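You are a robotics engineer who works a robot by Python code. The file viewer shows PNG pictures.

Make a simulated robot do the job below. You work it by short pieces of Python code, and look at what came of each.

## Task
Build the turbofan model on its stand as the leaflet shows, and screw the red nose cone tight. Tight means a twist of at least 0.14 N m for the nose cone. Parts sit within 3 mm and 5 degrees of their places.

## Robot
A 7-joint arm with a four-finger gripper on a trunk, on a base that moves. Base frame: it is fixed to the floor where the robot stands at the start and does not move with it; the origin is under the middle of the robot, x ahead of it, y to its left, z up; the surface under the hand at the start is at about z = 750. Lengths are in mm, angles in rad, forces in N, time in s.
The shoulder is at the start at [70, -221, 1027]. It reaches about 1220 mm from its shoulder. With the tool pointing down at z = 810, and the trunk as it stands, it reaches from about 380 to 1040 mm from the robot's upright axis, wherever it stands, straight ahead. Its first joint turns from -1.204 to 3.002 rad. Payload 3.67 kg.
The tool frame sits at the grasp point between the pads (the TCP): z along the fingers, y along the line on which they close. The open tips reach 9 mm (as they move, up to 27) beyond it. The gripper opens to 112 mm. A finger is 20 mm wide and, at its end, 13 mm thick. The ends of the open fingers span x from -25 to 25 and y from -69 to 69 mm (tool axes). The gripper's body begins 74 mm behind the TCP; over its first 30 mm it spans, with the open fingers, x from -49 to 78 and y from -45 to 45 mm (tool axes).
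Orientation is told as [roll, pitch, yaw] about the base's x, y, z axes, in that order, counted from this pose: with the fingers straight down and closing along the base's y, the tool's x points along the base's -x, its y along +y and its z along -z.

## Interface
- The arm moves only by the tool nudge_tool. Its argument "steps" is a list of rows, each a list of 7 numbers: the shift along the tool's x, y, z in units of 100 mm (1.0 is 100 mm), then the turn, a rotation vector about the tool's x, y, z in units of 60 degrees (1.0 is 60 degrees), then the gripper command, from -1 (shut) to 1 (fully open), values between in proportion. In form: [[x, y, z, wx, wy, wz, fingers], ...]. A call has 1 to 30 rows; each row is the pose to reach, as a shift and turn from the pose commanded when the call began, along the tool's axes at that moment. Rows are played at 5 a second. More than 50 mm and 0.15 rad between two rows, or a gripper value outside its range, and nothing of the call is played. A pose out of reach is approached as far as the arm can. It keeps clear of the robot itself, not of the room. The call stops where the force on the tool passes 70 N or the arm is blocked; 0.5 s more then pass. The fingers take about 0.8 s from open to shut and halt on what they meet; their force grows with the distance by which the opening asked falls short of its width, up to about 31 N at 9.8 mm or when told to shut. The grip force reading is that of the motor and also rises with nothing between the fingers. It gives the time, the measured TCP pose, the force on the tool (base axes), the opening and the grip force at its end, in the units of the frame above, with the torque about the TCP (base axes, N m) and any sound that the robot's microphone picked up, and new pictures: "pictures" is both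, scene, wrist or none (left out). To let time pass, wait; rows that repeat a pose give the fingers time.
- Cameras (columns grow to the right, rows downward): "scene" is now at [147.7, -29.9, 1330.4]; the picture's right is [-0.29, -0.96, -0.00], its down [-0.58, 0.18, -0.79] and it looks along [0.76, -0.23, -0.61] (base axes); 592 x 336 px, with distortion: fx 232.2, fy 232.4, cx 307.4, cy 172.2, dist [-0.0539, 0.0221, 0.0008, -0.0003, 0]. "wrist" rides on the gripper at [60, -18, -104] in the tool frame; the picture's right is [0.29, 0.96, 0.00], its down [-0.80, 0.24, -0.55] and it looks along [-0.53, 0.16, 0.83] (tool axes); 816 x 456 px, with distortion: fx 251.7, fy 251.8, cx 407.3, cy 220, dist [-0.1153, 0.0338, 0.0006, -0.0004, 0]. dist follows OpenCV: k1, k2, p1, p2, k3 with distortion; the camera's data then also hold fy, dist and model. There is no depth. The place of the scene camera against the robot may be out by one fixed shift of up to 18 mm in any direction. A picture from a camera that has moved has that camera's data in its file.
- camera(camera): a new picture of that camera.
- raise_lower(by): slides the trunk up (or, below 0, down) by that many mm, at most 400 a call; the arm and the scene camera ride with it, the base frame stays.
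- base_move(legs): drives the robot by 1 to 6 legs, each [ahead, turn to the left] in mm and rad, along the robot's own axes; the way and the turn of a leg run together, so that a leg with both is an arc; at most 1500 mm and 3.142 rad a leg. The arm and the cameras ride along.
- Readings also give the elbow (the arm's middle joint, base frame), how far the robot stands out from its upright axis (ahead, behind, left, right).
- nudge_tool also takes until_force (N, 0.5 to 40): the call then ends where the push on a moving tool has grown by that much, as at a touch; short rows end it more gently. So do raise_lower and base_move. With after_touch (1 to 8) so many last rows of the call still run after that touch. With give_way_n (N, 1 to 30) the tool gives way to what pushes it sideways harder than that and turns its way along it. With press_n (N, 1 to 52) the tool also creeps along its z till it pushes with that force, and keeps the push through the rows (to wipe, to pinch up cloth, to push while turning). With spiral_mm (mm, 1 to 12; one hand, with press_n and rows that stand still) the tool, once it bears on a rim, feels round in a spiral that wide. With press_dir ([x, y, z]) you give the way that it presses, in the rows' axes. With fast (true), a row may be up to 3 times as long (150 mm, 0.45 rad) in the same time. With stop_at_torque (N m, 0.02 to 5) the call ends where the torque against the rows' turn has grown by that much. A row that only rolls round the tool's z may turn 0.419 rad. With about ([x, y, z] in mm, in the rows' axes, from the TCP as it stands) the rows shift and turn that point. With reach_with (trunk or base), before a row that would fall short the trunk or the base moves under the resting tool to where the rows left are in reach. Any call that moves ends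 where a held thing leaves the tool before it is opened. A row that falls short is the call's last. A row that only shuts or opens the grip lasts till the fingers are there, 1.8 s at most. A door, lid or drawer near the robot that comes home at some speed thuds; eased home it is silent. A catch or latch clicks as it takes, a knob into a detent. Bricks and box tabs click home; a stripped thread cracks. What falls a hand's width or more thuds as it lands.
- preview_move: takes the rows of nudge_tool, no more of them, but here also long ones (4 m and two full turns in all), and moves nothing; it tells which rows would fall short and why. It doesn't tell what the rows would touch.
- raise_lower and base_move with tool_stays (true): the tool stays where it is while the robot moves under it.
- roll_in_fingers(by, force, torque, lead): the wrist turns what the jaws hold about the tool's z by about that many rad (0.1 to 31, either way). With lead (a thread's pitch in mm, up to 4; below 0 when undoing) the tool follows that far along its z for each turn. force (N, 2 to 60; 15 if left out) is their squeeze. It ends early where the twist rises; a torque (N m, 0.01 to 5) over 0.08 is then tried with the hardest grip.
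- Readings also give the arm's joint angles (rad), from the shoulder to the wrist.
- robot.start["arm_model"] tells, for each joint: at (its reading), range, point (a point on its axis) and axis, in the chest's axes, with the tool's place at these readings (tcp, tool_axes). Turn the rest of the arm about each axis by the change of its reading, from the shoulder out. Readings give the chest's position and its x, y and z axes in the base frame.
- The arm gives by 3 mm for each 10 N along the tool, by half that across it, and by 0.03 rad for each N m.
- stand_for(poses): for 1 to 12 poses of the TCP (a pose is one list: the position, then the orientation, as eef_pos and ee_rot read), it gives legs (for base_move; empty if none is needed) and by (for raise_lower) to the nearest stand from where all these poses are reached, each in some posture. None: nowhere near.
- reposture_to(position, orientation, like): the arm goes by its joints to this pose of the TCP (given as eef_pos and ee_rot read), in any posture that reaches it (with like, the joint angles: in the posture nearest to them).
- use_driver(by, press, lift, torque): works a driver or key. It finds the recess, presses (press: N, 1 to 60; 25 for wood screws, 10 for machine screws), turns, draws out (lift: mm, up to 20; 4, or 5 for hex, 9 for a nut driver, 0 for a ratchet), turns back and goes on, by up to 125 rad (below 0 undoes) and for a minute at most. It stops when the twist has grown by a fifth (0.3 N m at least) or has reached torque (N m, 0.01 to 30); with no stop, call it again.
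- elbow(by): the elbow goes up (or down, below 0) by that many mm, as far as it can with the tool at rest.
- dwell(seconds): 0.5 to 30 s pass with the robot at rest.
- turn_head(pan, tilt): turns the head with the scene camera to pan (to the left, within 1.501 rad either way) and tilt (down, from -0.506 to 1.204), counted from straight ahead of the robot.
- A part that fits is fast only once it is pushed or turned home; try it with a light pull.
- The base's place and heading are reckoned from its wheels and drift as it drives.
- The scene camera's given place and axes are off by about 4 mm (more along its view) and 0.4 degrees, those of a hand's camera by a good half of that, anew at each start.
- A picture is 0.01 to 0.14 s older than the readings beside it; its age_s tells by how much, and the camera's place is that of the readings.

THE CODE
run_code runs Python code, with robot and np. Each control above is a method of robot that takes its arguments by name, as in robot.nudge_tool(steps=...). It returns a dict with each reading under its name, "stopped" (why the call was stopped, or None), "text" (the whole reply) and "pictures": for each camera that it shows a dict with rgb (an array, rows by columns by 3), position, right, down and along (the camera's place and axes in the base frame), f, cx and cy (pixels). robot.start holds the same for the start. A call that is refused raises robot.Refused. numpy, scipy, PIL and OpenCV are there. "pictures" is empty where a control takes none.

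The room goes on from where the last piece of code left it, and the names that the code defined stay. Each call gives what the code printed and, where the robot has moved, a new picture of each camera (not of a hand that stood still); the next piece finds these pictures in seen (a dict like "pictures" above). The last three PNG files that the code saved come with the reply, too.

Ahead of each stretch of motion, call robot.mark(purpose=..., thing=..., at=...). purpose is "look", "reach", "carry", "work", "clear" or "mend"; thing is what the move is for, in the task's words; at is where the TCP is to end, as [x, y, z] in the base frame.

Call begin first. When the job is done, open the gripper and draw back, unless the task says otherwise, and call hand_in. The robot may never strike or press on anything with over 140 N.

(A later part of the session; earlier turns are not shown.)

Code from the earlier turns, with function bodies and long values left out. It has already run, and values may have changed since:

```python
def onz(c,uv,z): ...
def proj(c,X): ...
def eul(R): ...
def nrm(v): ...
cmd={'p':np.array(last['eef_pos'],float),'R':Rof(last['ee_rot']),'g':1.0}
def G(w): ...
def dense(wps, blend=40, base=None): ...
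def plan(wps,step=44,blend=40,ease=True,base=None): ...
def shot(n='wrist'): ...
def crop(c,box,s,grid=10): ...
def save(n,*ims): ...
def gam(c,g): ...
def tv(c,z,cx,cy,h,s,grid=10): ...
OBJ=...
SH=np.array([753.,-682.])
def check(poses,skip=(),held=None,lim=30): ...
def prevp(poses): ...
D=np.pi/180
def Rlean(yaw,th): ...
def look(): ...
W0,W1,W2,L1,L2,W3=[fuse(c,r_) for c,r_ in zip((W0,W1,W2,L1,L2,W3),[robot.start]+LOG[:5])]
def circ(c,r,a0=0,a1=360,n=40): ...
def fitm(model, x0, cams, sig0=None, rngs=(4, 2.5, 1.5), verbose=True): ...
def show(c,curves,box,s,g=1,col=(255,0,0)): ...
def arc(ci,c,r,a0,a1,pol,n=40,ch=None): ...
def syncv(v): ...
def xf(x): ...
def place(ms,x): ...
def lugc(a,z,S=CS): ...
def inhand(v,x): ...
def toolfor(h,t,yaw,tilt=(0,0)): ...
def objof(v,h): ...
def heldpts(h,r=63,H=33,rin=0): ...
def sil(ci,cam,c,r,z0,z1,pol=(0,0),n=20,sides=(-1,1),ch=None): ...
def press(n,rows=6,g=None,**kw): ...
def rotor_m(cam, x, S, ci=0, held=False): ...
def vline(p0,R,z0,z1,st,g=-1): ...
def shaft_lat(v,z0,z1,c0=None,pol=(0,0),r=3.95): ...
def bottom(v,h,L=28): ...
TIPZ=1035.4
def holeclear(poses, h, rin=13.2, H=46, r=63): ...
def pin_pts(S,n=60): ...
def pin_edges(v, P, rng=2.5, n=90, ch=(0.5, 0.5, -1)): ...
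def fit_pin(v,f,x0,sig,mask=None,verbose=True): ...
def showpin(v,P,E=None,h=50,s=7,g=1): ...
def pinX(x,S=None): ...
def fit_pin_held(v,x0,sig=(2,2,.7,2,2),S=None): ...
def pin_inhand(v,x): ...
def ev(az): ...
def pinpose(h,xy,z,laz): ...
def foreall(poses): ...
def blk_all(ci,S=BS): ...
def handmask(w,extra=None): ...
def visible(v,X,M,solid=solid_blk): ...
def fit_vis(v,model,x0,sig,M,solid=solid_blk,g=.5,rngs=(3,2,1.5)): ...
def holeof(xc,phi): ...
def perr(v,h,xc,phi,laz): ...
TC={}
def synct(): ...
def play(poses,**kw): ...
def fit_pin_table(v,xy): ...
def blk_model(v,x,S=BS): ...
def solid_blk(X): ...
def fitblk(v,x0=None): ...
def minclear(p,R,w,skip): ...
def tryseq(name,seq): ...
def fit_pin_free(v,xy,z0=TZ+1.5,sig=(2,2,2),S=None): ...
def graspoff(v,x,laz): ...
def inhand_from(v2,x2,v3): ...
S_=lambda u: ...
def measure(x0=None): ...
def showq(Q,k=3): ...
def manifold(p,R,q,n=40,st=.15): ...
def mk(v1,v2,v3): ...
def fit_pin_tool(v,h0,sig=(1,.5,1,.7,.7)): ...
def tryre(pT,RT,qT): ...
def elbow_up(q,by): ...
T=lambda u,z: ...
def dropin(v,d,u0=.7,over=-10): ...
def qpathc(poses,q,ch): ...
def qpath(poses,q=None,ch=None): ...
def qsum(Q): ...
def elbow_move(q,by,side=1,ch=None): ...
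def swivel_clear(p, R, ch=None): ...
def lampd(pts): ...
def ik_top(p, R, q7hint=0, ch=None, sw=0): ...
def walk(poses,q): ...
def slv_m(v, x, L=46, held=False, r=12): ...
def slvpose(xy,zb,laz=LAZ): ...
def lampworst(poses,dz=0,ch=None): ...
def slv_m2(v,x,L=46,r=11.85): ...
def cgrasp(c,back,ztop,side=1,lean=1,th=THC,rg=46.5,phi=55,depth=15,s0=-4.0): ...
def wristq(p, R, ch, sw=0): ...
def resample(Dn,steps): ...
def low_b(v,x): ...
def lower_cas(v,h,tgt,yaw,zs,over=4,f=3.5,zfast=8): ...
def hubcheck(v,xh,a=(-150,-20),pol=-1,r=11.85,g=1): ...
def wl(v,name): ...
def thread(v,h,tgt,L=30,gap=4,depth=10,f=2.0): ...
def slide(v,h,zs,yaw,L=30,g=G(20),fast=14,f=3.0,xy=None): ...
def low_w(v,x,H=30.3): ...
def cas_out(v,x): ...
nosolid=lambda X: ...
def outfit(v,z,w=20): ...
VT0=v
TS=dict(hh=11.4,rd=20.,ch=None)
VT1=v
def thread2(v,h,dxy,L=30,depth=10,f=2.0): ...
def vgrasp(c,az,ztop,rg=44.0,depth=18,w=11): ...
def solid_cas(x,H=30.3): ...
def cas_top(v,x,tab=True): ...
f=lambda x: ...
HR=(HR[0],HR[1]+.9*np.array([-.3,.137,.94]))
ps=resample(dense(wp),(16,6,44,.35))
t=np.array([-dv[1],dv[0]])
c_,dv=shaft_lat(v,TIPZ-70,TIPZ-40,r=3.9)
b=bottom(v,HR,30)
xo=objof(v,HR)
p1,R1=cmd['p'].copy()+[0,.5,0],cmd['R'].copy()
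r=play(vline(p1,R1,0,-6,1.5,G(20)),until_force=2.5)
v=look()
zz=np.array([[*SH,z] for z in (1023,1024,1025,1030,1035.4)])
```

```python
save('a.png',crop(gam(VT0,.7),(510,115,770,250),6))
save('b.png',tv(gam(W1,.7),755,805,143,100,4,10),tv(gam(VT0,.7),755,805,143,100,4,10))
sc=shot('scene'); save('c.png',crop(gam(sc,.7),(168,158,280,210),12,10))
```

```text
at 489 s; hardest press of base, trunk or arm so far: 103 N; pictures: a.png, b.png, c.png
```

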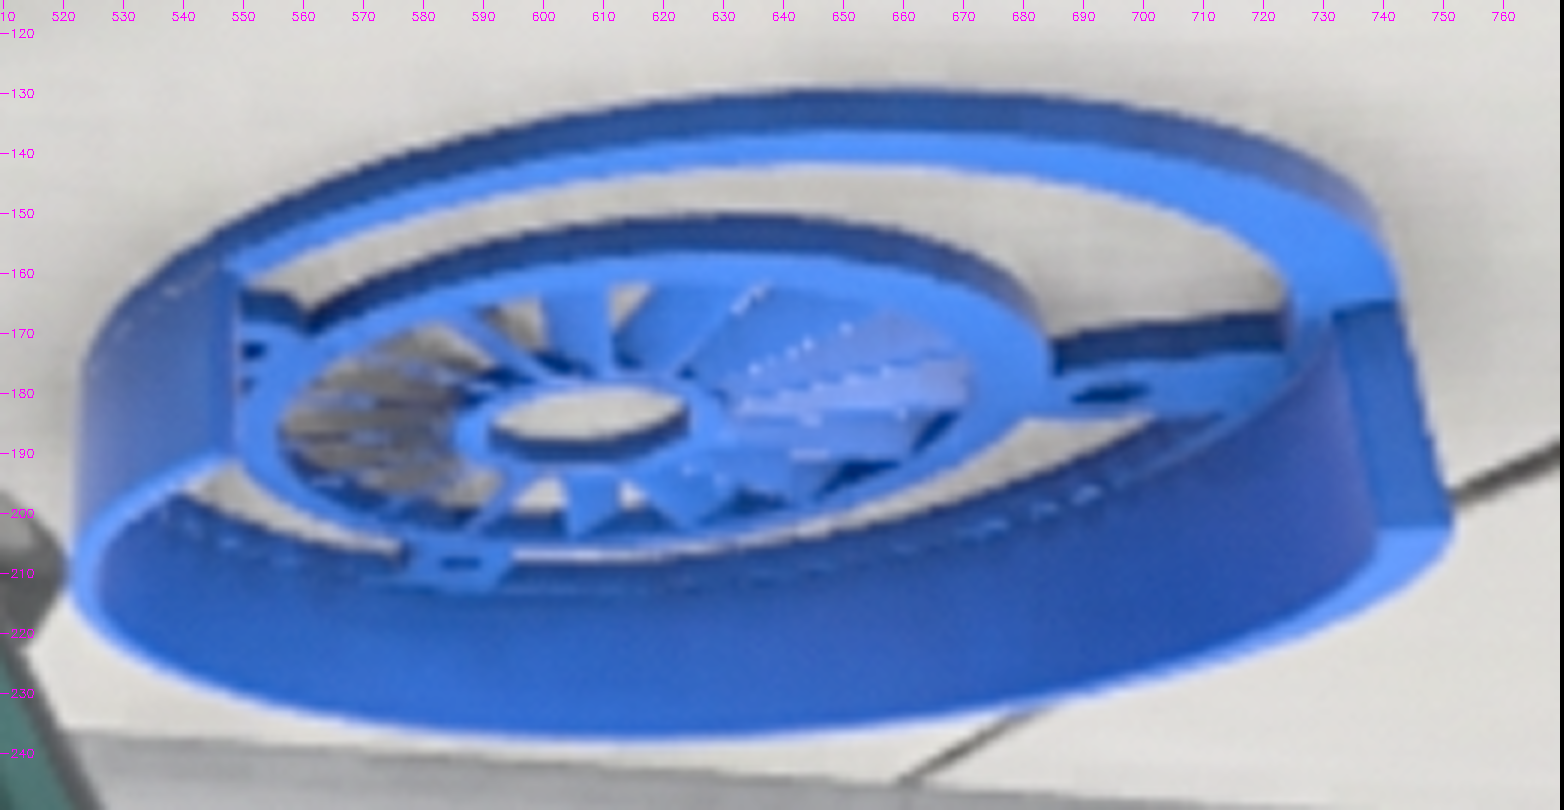

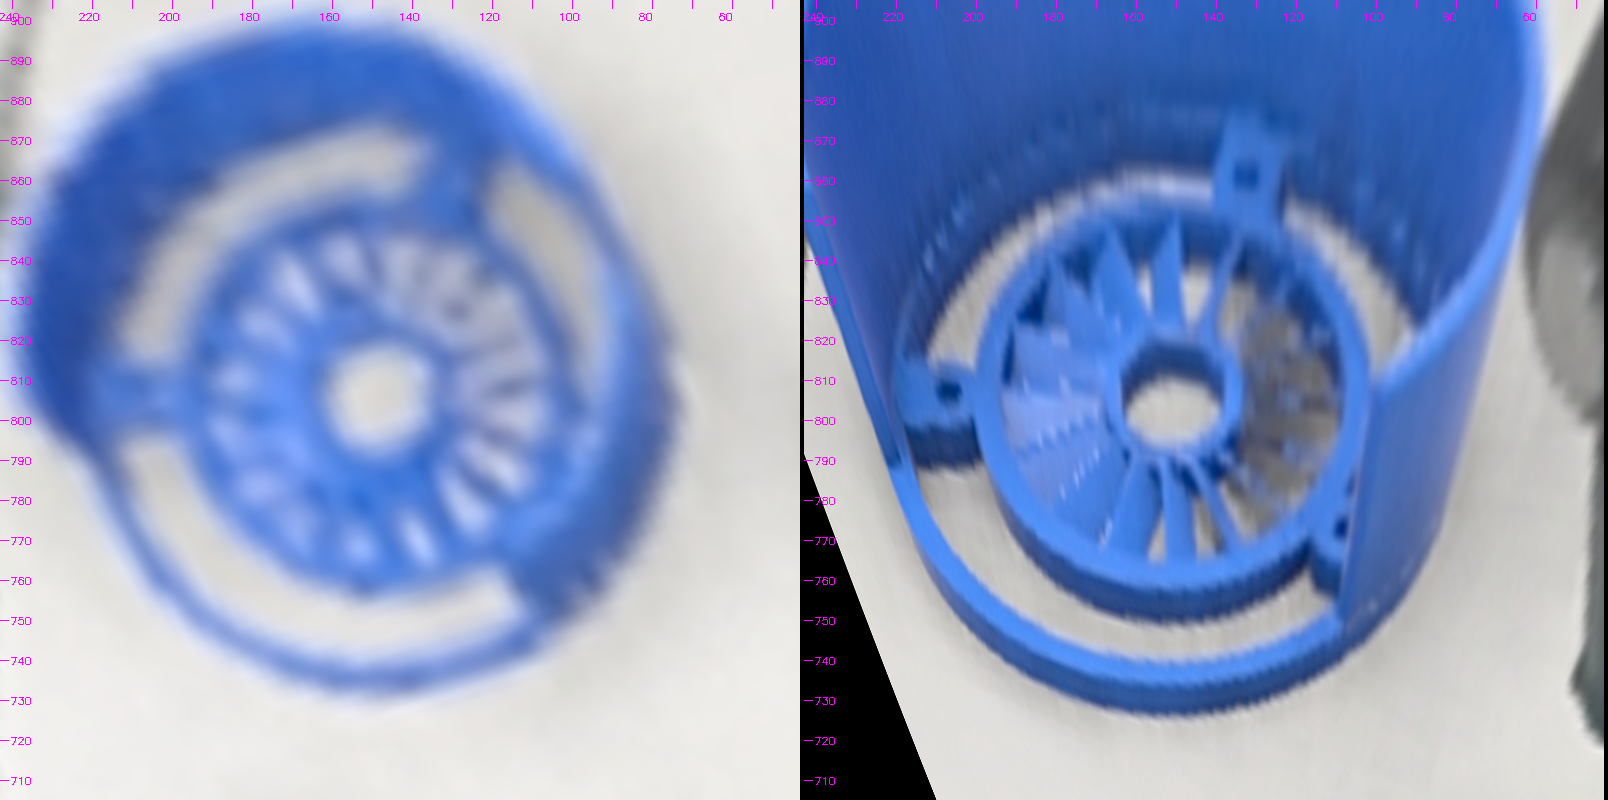

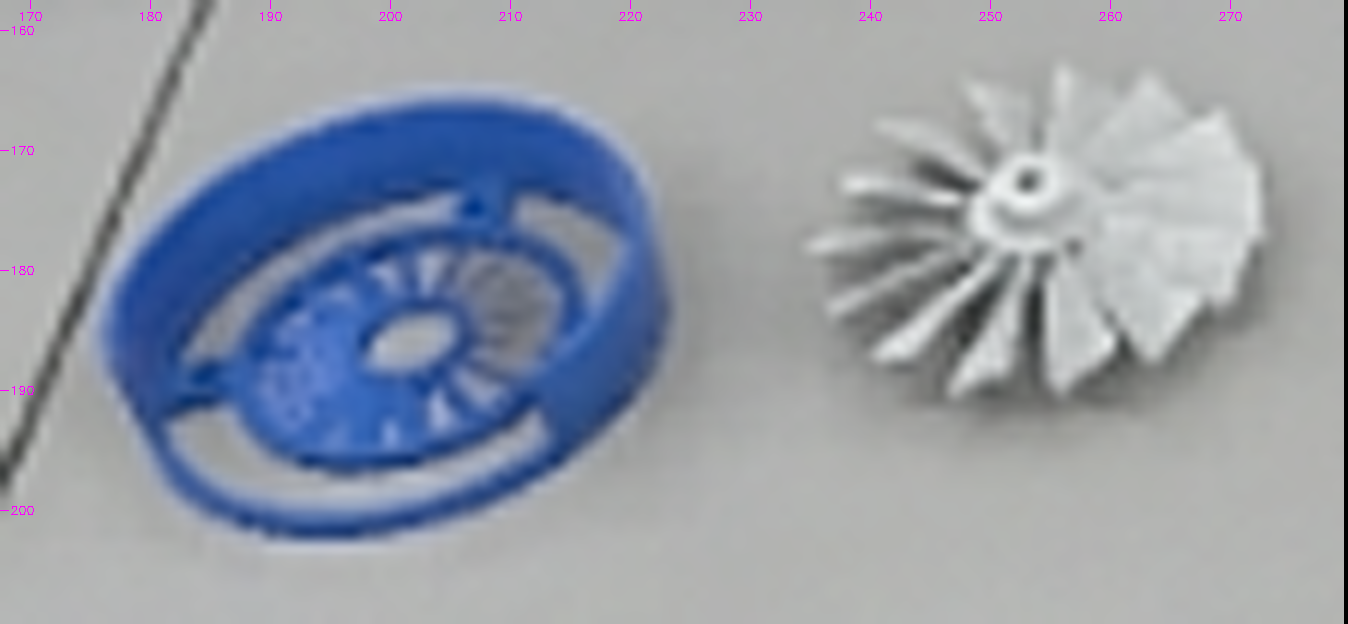

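```python
def blue_multi(x,cams):
    cx,cy,z0,yaw,ro,ri,H,rw,zw=x; o=[]
    for ci,cam in enumerate(cams):
        o+=[arc(ci,(0,0,0),ro,125,250,1,40,(1,0,0)),arc(ci,(0,0,zw),rw,125,215,-1,30,(1,0,0)),arc(ci,(0,0,zw),ro,125,230,-1,30,(0,0,1)),arc(ci,(0,0,H),ro,-70,100,1,50,(1,0,0)),arc(ci,(0,0,H),ri,-120,115,1,50,(0,0,1)),
            arc(ci,(0,0,0),49.9,130,230,1,30,(1,0,0)),arc(ci,(0,0,zw),49.9,130,230,-1,30,(0,0,1)),arc(ci,(0,0,zw),13.2,130,230,-1,12,(1,0,0)),arc(ci,lugc(110,zw),3.3,0,360,1,12,(0,0,1)),arc(ci,lugc(0,zw),3.3,0,360,1,12,(0,0,1))]
    return place(o,[cx,cy,z0,yaw,0,0])
cams=[VT0,VT1]
xb=fitm(lambda x:blue_multi(x,cams),[807,149,749,-19,73,69.5,34,66,6],cams,[4,4,.7,3,3,3,4,3,.5],rngs=(6,4,3,2,1.5))
save('a.png',show(VT0,[m[1] for m in blue_multi(xb,cams) if m[0]==0],(510,115,770,250),6,.7))
```

```text
fit [817.61, 152.71, 743.22, -21.25, 75.37, 72.32, 35.72, 69.0, 6.02] sd [0.27, 0.07, 0.15, 0.33, 0.07, 0.14, 0.09, 0.09, 0.05] med res 0.25 n [40, 29, 30, 49, 50, 30, 30, 11, 10, 2, 39, 29, 30, 48, 47, 30, 30, 10, 8, 5]
at 489 s; hardest press of base, trunk or arm so far: 103 N; pictures: a.png
```

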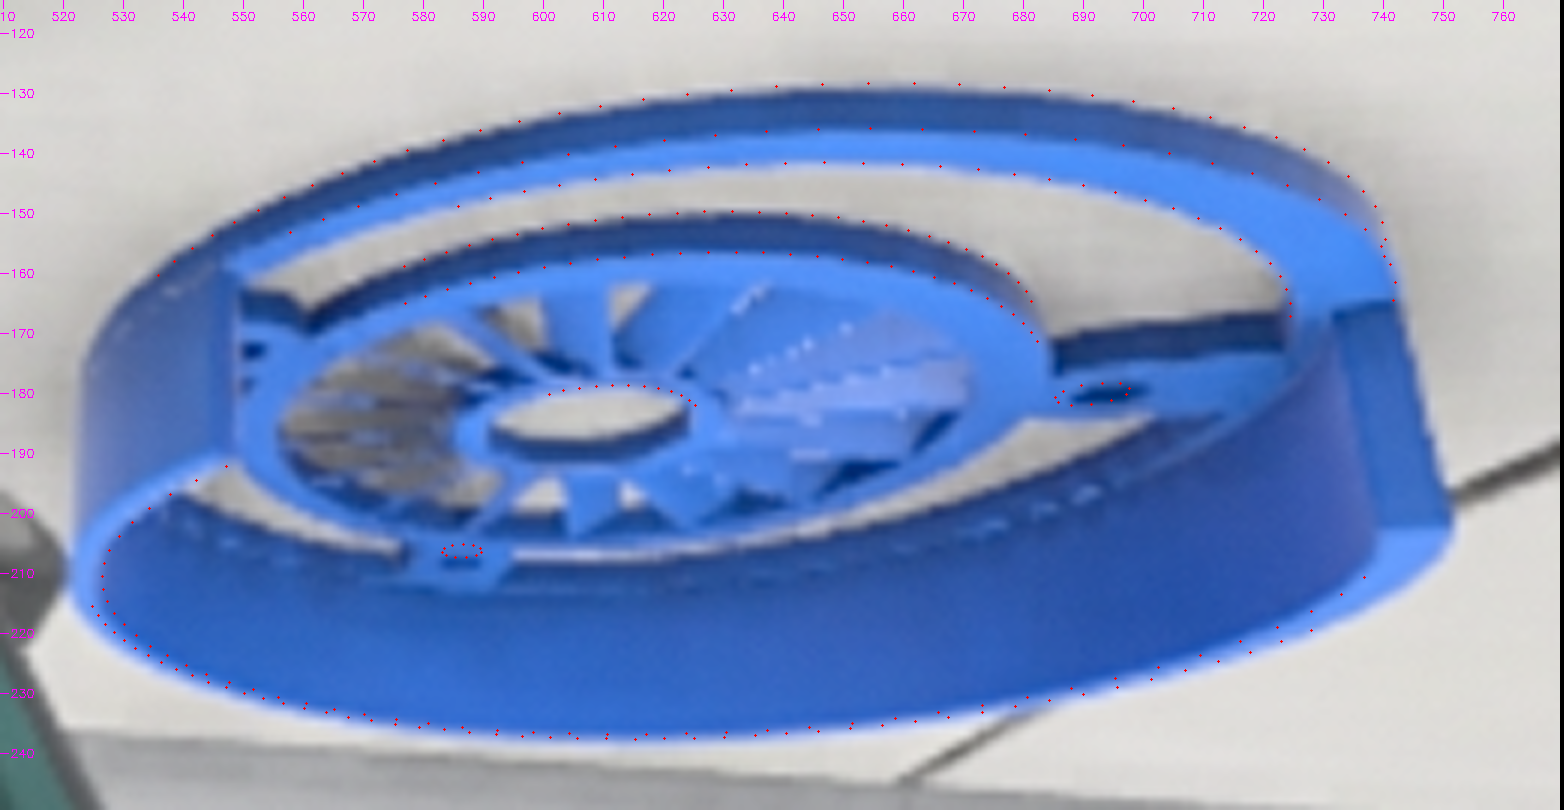

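```python
syncv(v); TC.update(p=cmd['p'].copy(),R=cmd['R'].copy())
p0,R1=cmd['p'].copy(),cmd['R'].copy(); e=ev(114); base=dict(p=p0,R=R1,g=G(32))
OBJ['blue']=(807,148,76,37)
pg,Rg=vgrasp((807,148),-19+55,785,rg=70.5,depth=20)
wps=[(p0+[0,0,26],R1,G(32),12),(p0+[0,0,34]+e*62,R1,G(32),30),(np.array([790,-200,1000.]),Rlean(-60*D,18*D),G(28),150),(pg+[0,0,100],Rg,G(24),45),(pg+[0,0,44],Rg,G(24))]
ps=[(p0,R1,G(32))]+resample(dense(wps,40,base),(11,10,44,.25))
check(ps,skip=('stack',),lim=60); Q=qpath(ps+[(pg,Rg,0)]); qsum(Q); print(min(lampworst(ps))); prevp(ps+[(pg,Rg,0)])
robot.mark(purpose='clear',thing='green rotor',at=ps[4][0].tolist())
r=play(ps[:5]); VR3=look()
save('b.png',show(VR3,[m[1] for m in rotor_m(VR3,np.r_[SH,989,0,0],TS)]+[circ((*SH,989),49.9,0,360,90)],(300,0,560,240),4,.8))
```

```text
clear: {'table': (60, 27.0), 'shaft': (11, 3.3), 'blue': (23, 27.0)} wrist-shoulder 672 895 rows 28
end q [1.96, -0.14, 0.76, 1.09, -0.73, -1.1, 1.79] err 0.2 fore 177.0 lamp 167.0 @ 14 elbz max 1444.0 dq 0.1
149
every row is in reach
t 490.2 pos [739.0, -638.6, 1046.1] F [-0.1, 0.3, 0.6] mF None T [0.02, -0.01, 0.0] w 31.9 gf 0.1 q7 1.728 elbz 1435.1 
    {'hardest press of base, trunk or arm so far': '103 N', 'stops so far': 3}
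at 490 s; hardest press of base, trunk or arm so far: 103 N; pictures: scene, wrist, b.png
```

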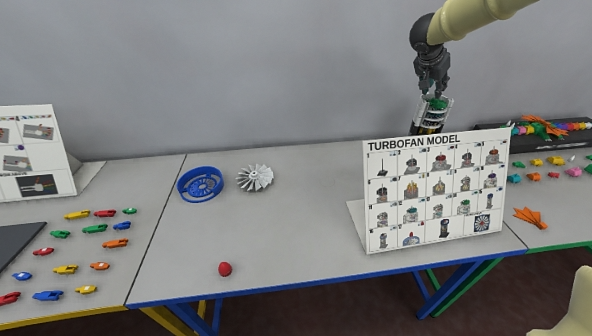

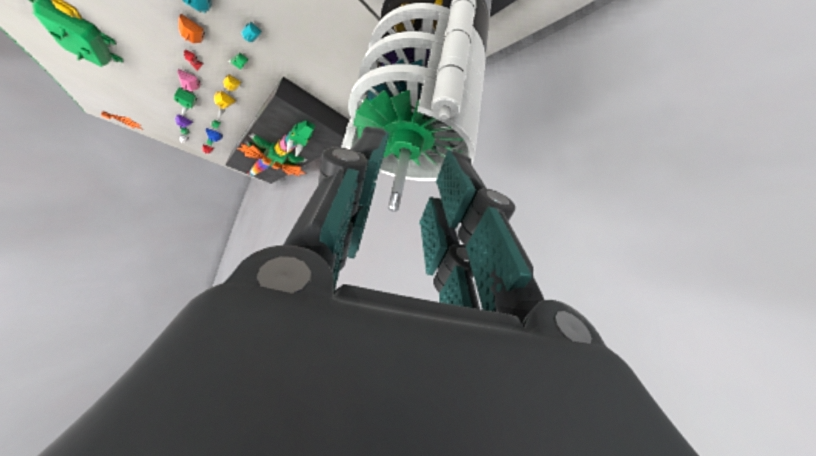

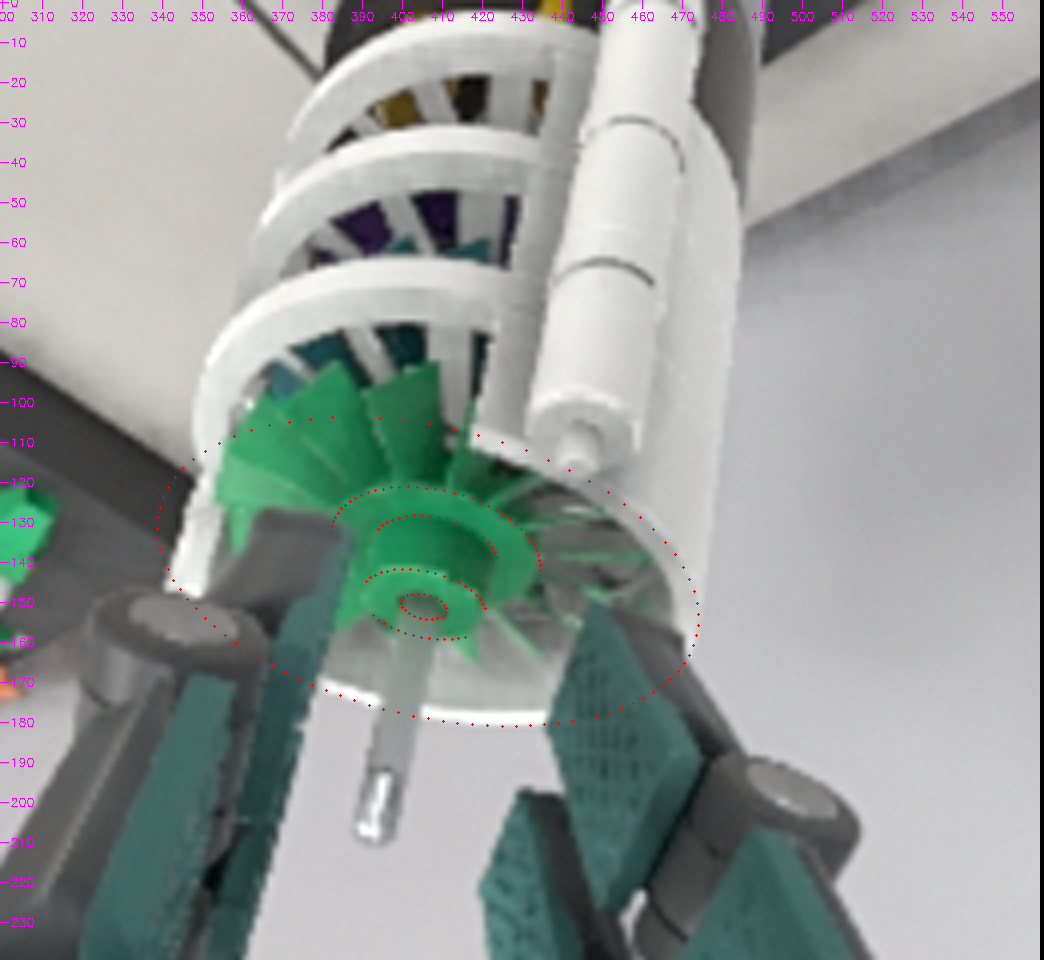

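```python
robot.mark(purpose='reach',thing='blue fan casing',at=pg.tolist())
r=play(ps[5:]); v=look(); print(r['joint angles']); VB0=v
FS=dict(ro=74.,ri=70.5,H=35.,rw=67.5,zw=6.,rh=3.3)
def blue_m(v,x,S=FS,ci=0,cut=121):
    H,ro,ri,rw,zw=S['H'],S['ro'],S['ri'],S['rw'],S['zw']; B=(0,0,1); R_=(1,0,0)
    o=[arc(ci,(0,0,H),ro,-cut+2,cut-2,0,100,R_),arc(ci,(0,0,H),ri,-cut+2,cut-2,1,100,B),arc(ci,(0,0,zw),rw,cut+2,200,-1,36,R_),arc(ci,(0,0,0),ro,cut+4,160,1,24,R_),arc(ci,(0,0,zw),ro,200,360-cut-2,1,20,R_),
       arc(ci,(0,0,zw),49.9,-98,-12,1,30,R_),arc(ci,(0,0,0),49.9,124,160,1,16,R_),arc(ci,(0,0,zw),49.9,200,236,1,16,R_),arc(ci,(0,0,zw),13.2,0,360,0,36,B)]
    for l in(0,110,-110): o.append(arc(ci,lugc(l,zw),S['rh'],0,360,1,16,B))
    return place(o,x)
x0=np.array([807,148,749,-19,0,0.])
save('a.png',show(v,[m[1] for m in blue_m(v,x0)],(170,0,480,280),4,.7))
```

```text
t 496.1 pos [861.0, 188.9, 827.7] F [0.0, 0.4, 0.4] mF None T [-0.01, 0.01, 0.0] w 24.1 gf 0.1 q7 1.777 elbz 1231.2 
    {'hardest press of base, trunk or arm so far': '103 N', 'stops so far': 3}
[2.009, -0.138, 0.763, 1.098, -0.703, -1.138, 1.777]
at 496 s; hardest press of base, trunk or arm so far: 103 N; pictures: scene, wrist, a.png
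```

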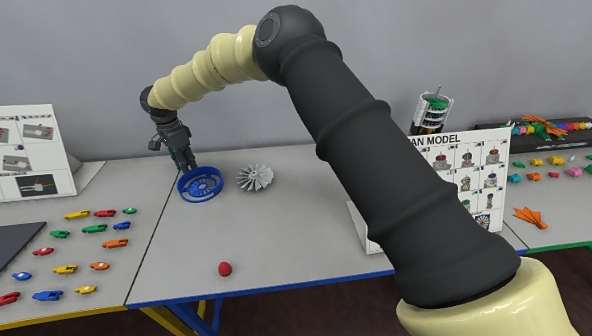

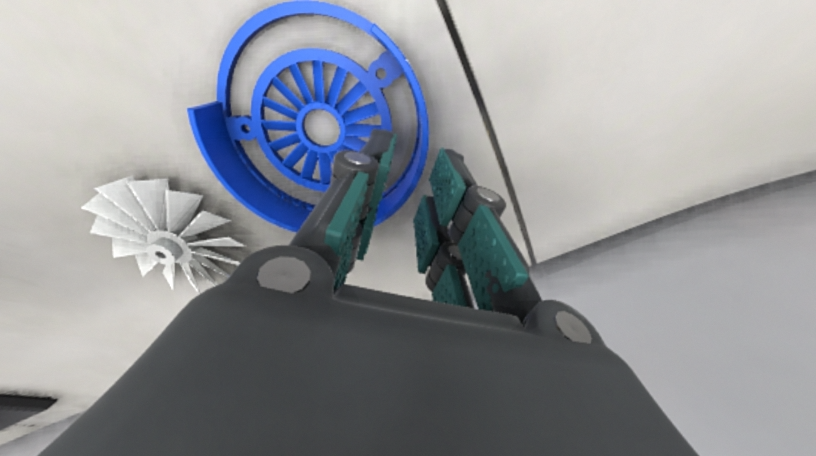

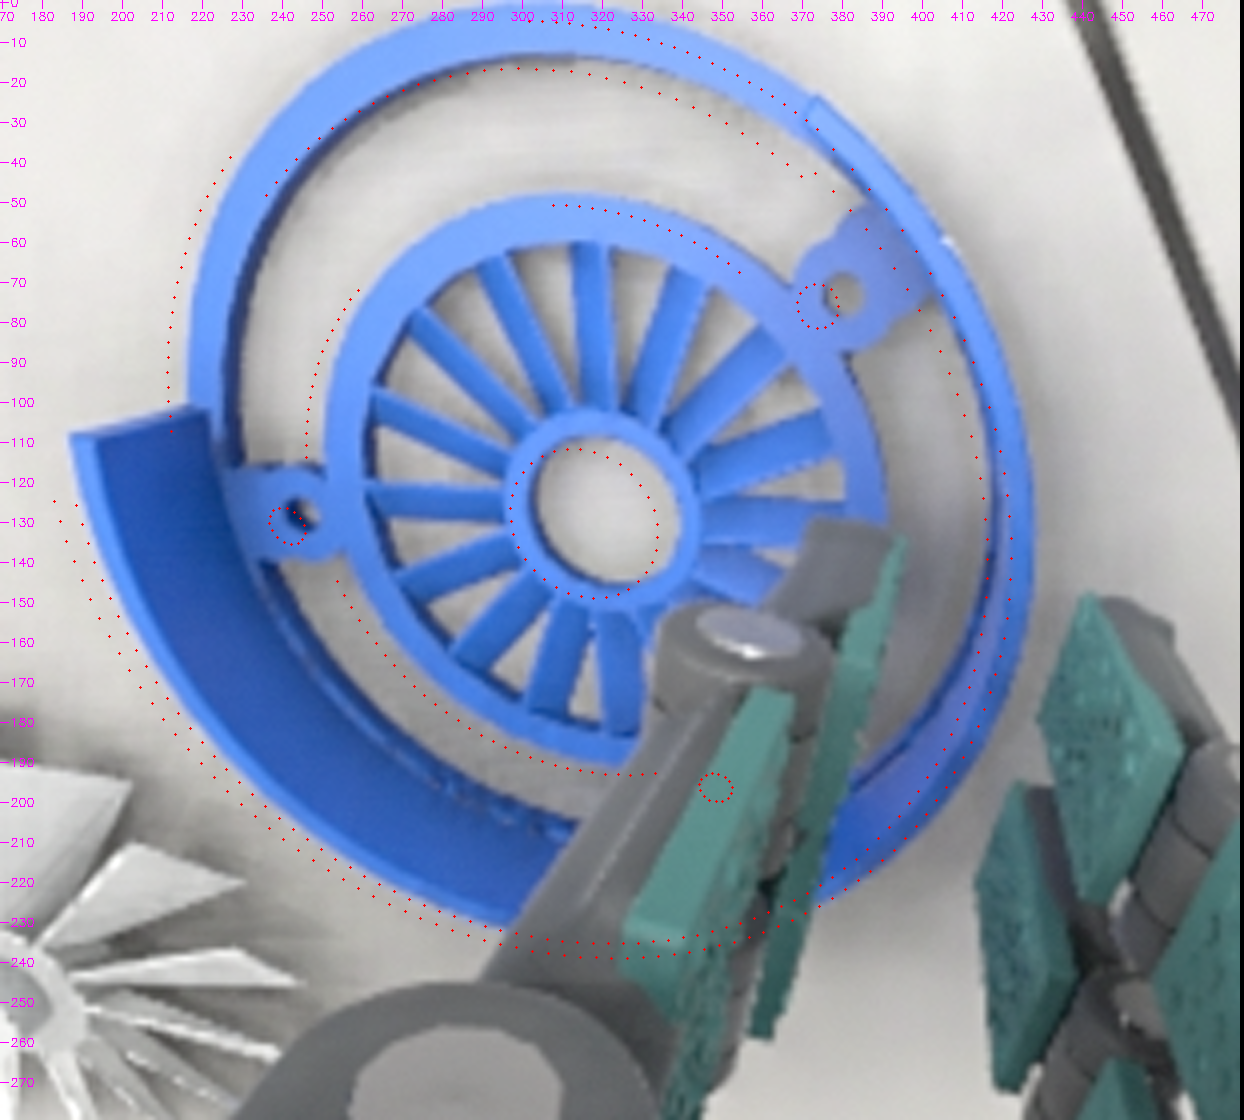

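```python
def blue_m(v,x,S=None,ci=0,cut=124):
    S=S or FS
    H,ro,ri,rw,zw=S['H'],S['ro'],S['ri'],S['rw'],S['zw']; B=(0,0,1); R_=(1,0,0)
    o=[arc(ci,(0,0,H),ro,-cut+3,cut-25,1,100,R_),arc(ci,(0,0,H),ri,-cut+3,60,1,80,B),arc(ci,(0,0,zw),rw,cut+2,165,-1,24,R_),arc(ci,(0,0,zw),rw,180,232,1,24,B),arc(ci,(0,0,zw),ro,170,360-cut-2,1,30,R_),
       arc(ci,(0,0,zw),49.9,-98,-12,1,30,R_),arc(ci,(0,0,zw),49.9,175,236,1,26,R_),arc(ci,(0,0,zw),13.2,80,170,-1,16,R_),arc(ci,(0,0,zw),13.2,215,350,1,20,B),
       arc(ci,lugc(110,zw),S['rh'],20,160,-1,12,R_),arc(ci,lugc(-110,zw),S['rh'],215,350,1,12,B),arc(ci,lugc(-110,zw),S['rh'],80,150,-1,6,R_)]
    return place(o,x)
cc=onz(v,(320,127),755); print(cc)
def mdl(v,y): return blue_m(v,y[:6],dict(ro=y[6],ri=y[7],H=y[8],rw=y[9],zw=6.,rh=y[10]))
y,cur=fit_vis(v,mdl,np.array([*cc[:2],749,-20,0,0,74,70.8,35,67.5,3.3]),[3,3,1,3,.2,.2,2,2,3,2,.5],handmask(24),solid=nosolid,g=.8,rngs=(5,3,2,1.5))
save('a.png',show(v,cur,(170,0,480,280),4,.7))
```

```text
[807.1 152.6 755. ]
fit [808.02, 151.84, 748.42, -19.71, -0.31, 0.31, 73.75, 69.68, 34.0, 67.6, 3.2] sd [0.04, 0.09, 0.18, 0.11, 0.13, 0.16, 0.09, 0.12, 0.12, 0.08, 0.08] res 0.03 n 301
at 496 s; hardest press of base, trunk or arm so far: 103 N; pictures: a.png
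```

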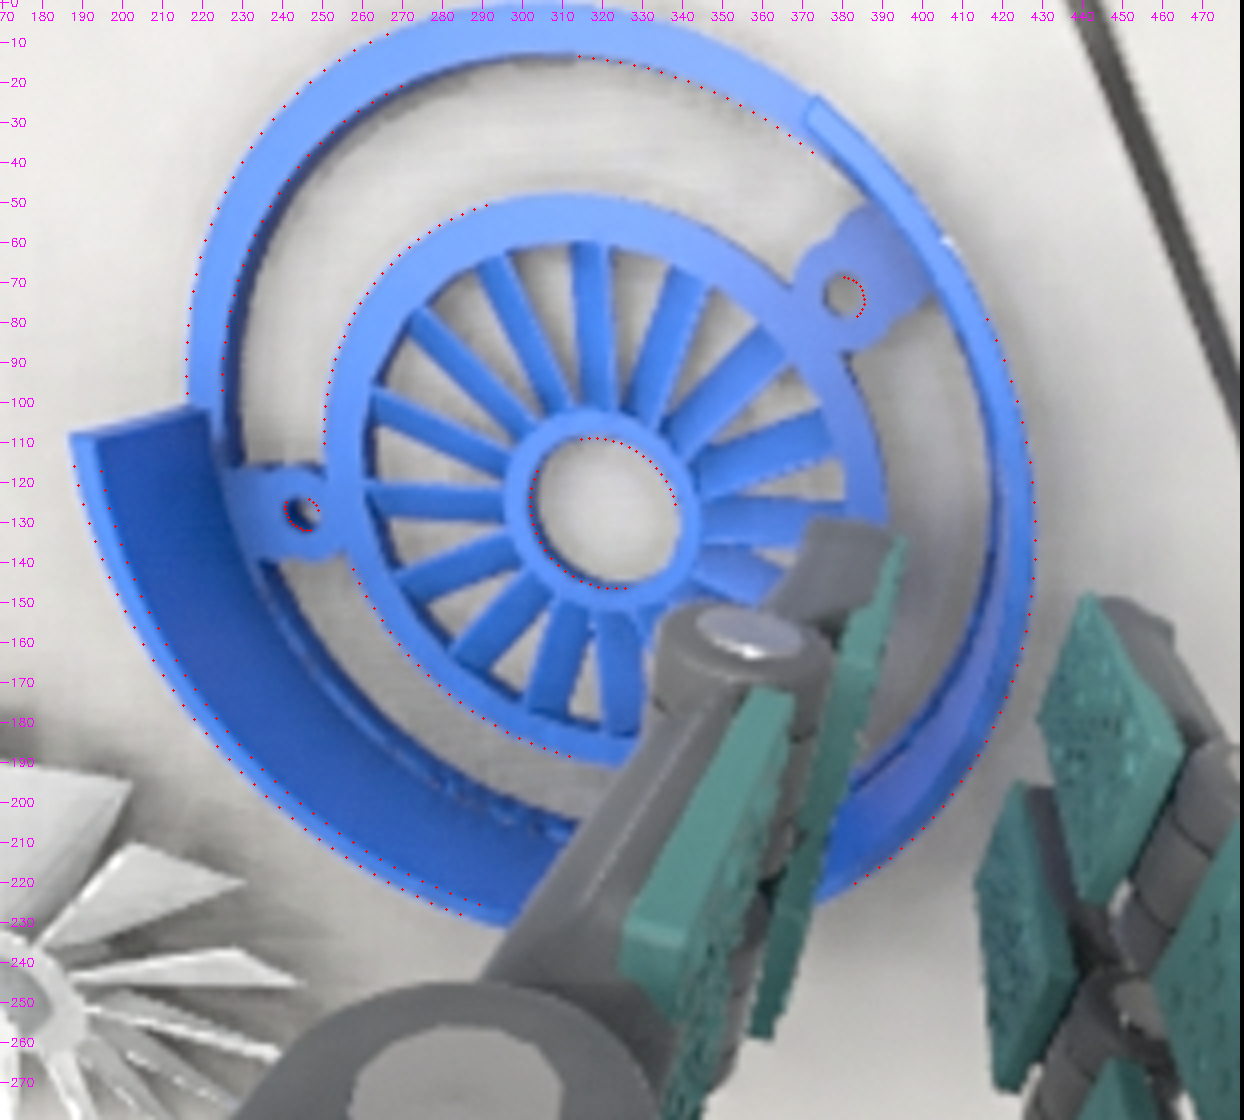

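```python
FS=dict(ro=y[6],ri=y[7],H=34.,rw=y[9],zw=6.,rh=3.2); xc=y[:6].copy(); xc[4:]=0
pg,Rg=vgrasp(xc[:2],xc[3]+55,xc[2]+34,rg=69.7,depth=21,w=9)
syncv(v); print(pg-v['tp'])
robot.mark(purpose='reach',thing='blue fan casing',at=pg.tolist())
r=play(plan([(pg+[0,0,28],Rg,G(24),5),(pg,Rg,G(22))],step=12)); v=look(); VB1=v
x,cur=fit_vis(v,blue_m,xc,[3,3,1,3,.3,.3],handmask(23),solid=nosolid,g=.8,rngs=(5,3,2,1.5))
h=inhand(v,x); print(h[1], x[3]+55-90-eul(v['tR'])[2]/D)
if abs(h[1][1]+69.7)<3 and abs(h[1][0])<3:
    p1=cmd['p']+cmd['R']@[.5*h[1][0],.6*(h[1][1]+69.7),0]
    r=play([(p1,cmd['R'].copy(),G(18)),(p1,cmd['R'].copy(),-1)]); v=look(); VB2=v; xb1=x.copy()
    x,cur=fit_vis(v,blue_m,x,[3,3,1,3,2,2],handmask(r['grip_width']),solid=nosolid,g=.8,rngs=(6,4,3,2,1.5))
    HB=inhand(v,x); print(HB[1])
save('a.png',show(v,cur,(140,0,480,300),4,.7))
```

```text
[  4.7   3.6 -40.5]
t 497.3 pos [866.3, 192.7, 788.5] F [-0.2, -0.3, -0.1] mF None T [-0.03, 0.02, -0.04] w 22.0 gf 0.1 q7 1.785 elbz 1202.5 
    {'hardest press of base, trunk or arm so far': '103 N', 'stops so far': 3}
fit [807.07, 151.62, 748.64, -19.55, -0.25, 0.33] sd [0.03, 0.05, 0.08, 0.1, 0.08, 0.07] res 0.24 n 270
[  1.1 -71.6  39.9] -0.06271113778063153
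t 498.0 pos [864.2, 191.3, 788.4] F [0.5, -0.1, 0.1] mF None T [0.01, -0.03, -0.01] w 9.8 gf 31.0 q7 1.791 elbz 1205.0 
    {'hardest press of base, trunk or arm so far': '103 N', 'stops so far': 3}
fit [808.37, 149.97, 748.55, -17.3, -0.29, 0.23] sd [0.05, 0.07, 0.12, 0.1, 0.1, 0.08] res 0.21 n 248
[ -1.9 -69.4  39.5]
at 498 s; hardest press of base, trunk or arm so far: 103 N; pictures: scene, wrist, a.png
```

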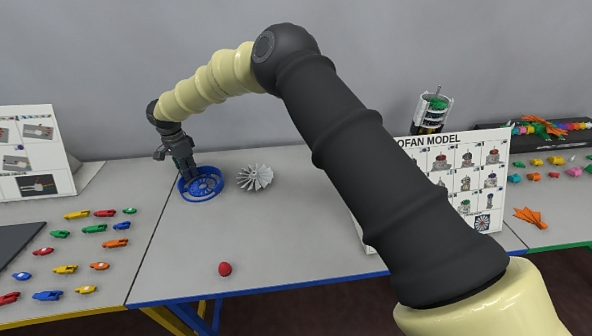

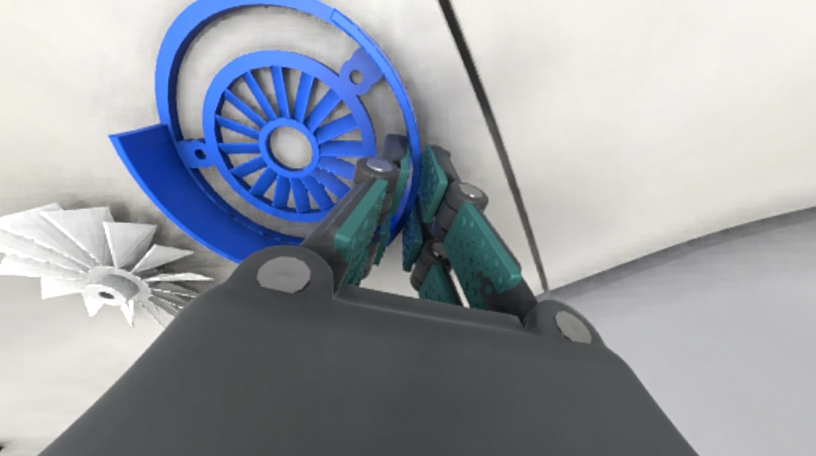

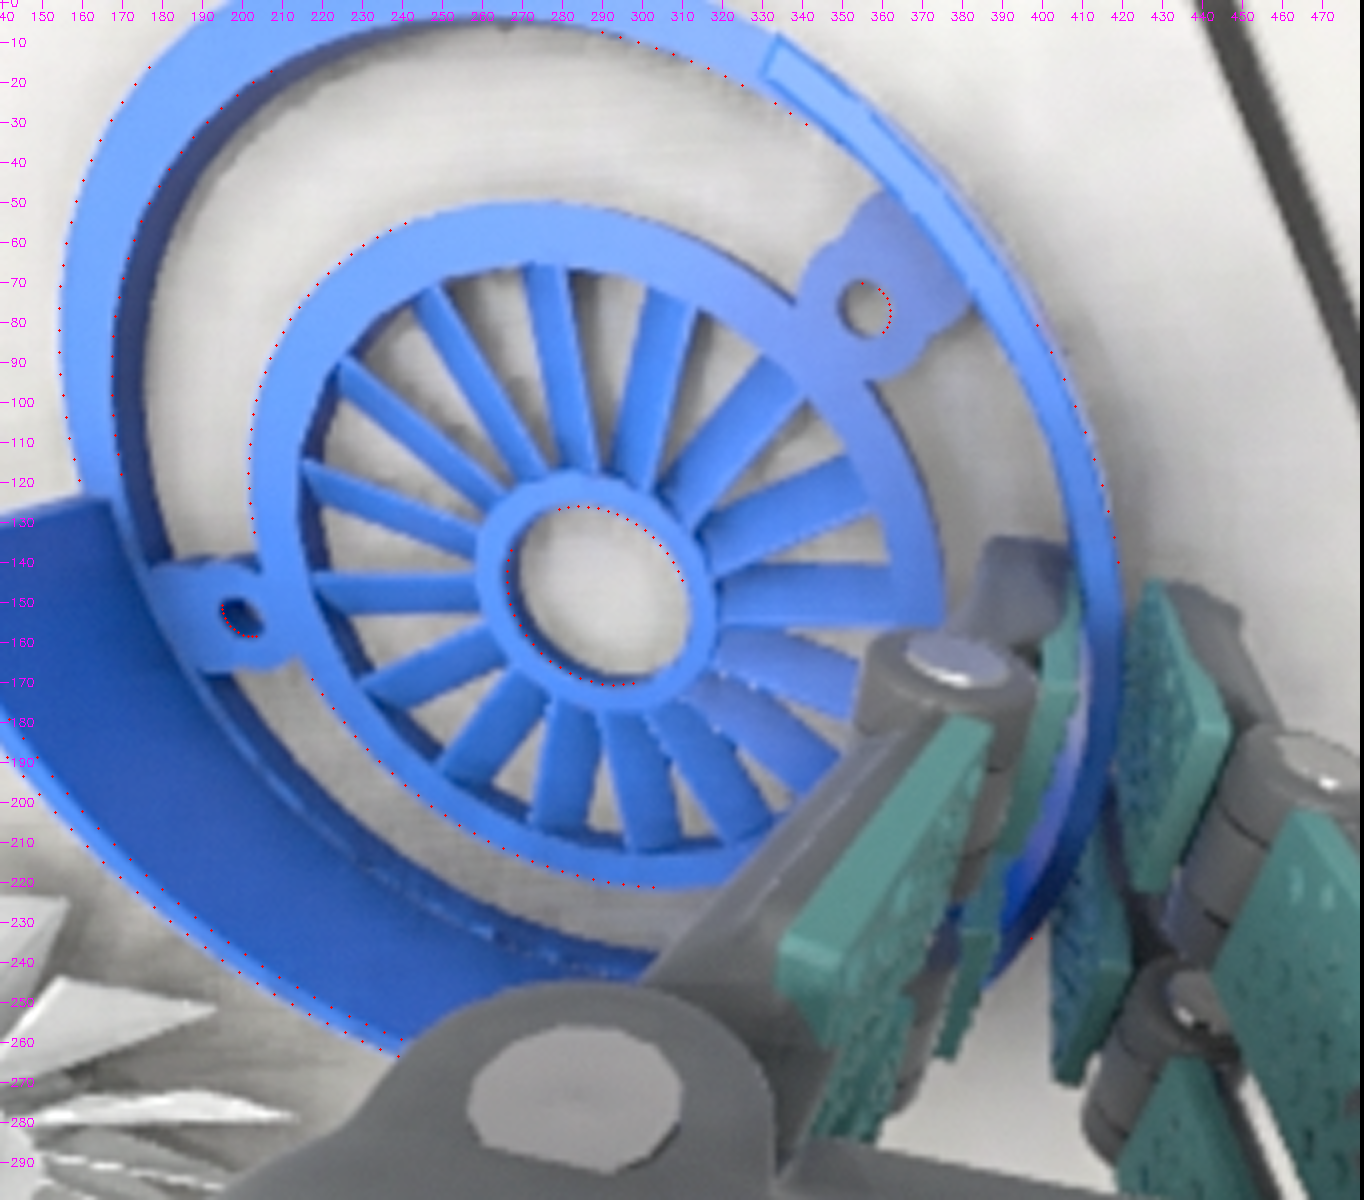

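```python
OBJ.pop('blue',None)
xx=x.copy(); xx[4:]=0; HB=inhand(v,xx)
synct(); p0,R1=cmd['p'].copy(),cmd['R'].copy()
pe,Re=toolfor(HB,[*SH,1050],-7.0); pt=pe+[0,0,22]
HPT=heldpts(HB,r=75,H=34)
wp=[(p0+[0,0,85],R1,-1,45),(np.array([820,-330,pt[2]-6]),Re,-1,170),(pt,Re,-1,16),(pe,Re,-1)]
ps=resample(dense(wp),(16,8,44,.35))
check([(p0,R1,-1)]+ps,skip=('table',),held=HPT,lim=60); holeclear(ps,HB,r=75); Q=qpath(ps); qsum(Q); print(min(lampworst(ps))); prevp(ps)
print([((p+R@HB[1])-[*SH,TIPZ]).round().tolist() for p,R,g in ps[-9:]])
```

```text
clear: {'wall': (31, 24.0), 'shaft': (34, 21.0), 'stack': (57, 25.0), 'fan': (45, 0.3)} wrist-shoulder 799 900 rows 26
floor-shaft clearance 17.3 [ 0.  14.6]
end q [2.44, 0.84, 0.55, 1.11, -0.96, -1.57, 0.75] err 0.2 fore 215.0 lamp 217.0 @ 11 elbz max 1362.0 dq 0.07
143
every row is in reach
[[12.0, 256.0, 25.0], [10.0, 213.0, 30.0], [8.0, 169.0, 33.0], [6.0, 126.0, 34.0], [4.0, 83.0, 35.0], [2.0, 40.0, 36.0], [0.0, 10.0, 36.0], [0.0, 0.0, 25.0], [0.0, 0.0, 15.0]]
at 498 s; hardest press of base, trunk or arm so far: 103 N; pictures: scene, wrist
```

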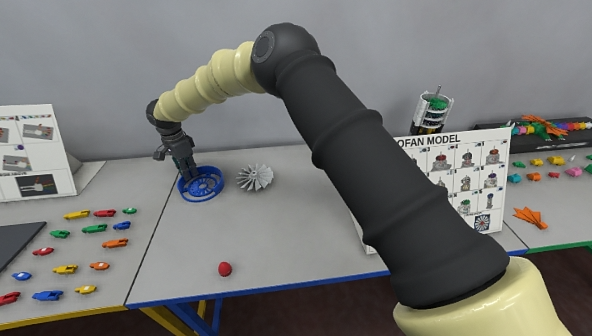

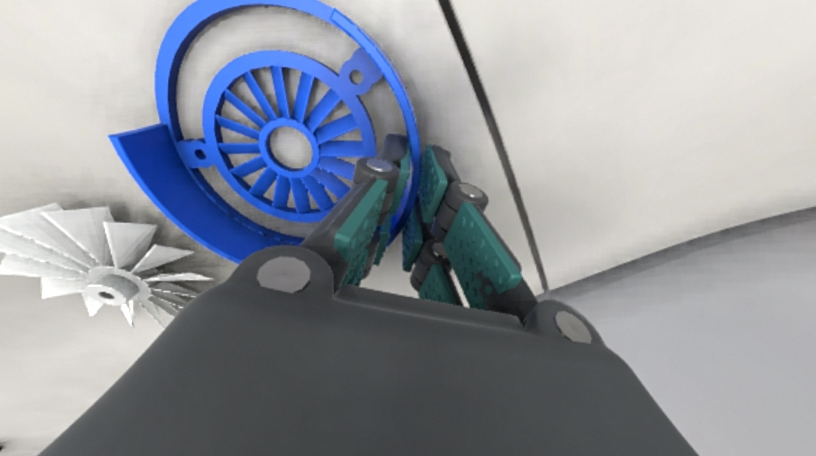

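```python
robot.mark(purpose='carry',thing='blue fan casing',at=toolfor(HB,[*SH,989],-7)[0].tolist())
r=play(ps); v=look(); VB3=v; print(r['joint angles'],r['chest position'])
xo=objof(v,HB); print(xo)
xh,cur=fit_vis(v,blue_m,xo,[3,3,2,2,3,3],handmask(9.8),solid=nosolid,g=.8,rngs=(6,4,3,2,1.5))
pegs=lambda c,yaw,z,r=2.7:[circ(np.array(lugc(l,0))@xf([0,0,0,yaw,0,0])[0].T+[*c,z],r,0,360,14) for l in(0,110,-110)]
save('a.png',show(v,cur+[circ((*SH,TIPZ),3.8),circ((*SH,989.3),49.9,0,360,90)]+pegs(SH,-7,994),(140,0,480,300),4,.8))
```

```text
t 504.1 pos [807.0, -634.4, 1089.1] F [-0.3, 0.6, -0.2] mF None T [0.04, -0.01, 0.0] w 9.8 gf 31.3 q7 0.754 elbz 1294.4 
    {'hardest press of base, trunk or arm so far': '103 N', 'stops so far': 3}
[2.44, 0.838, 0.545, 1.117, -0.962, -1.562, 0.754] [0.1, -0.6, 1036.7]
[ 759.8 -685.  1049.4   -6.8   -0.3    0.1]
fit [759.81, -684.87, 1049.54, -6.95, -0.39, 0.07] sd [0.06, 0.07, 0.13, 0.09, 0.11, 0.08] res 0.24 n 248
at 504 s; hardest press of base, trunk or arm so far: 103 N; pictures: scene, wrist, a.png
```

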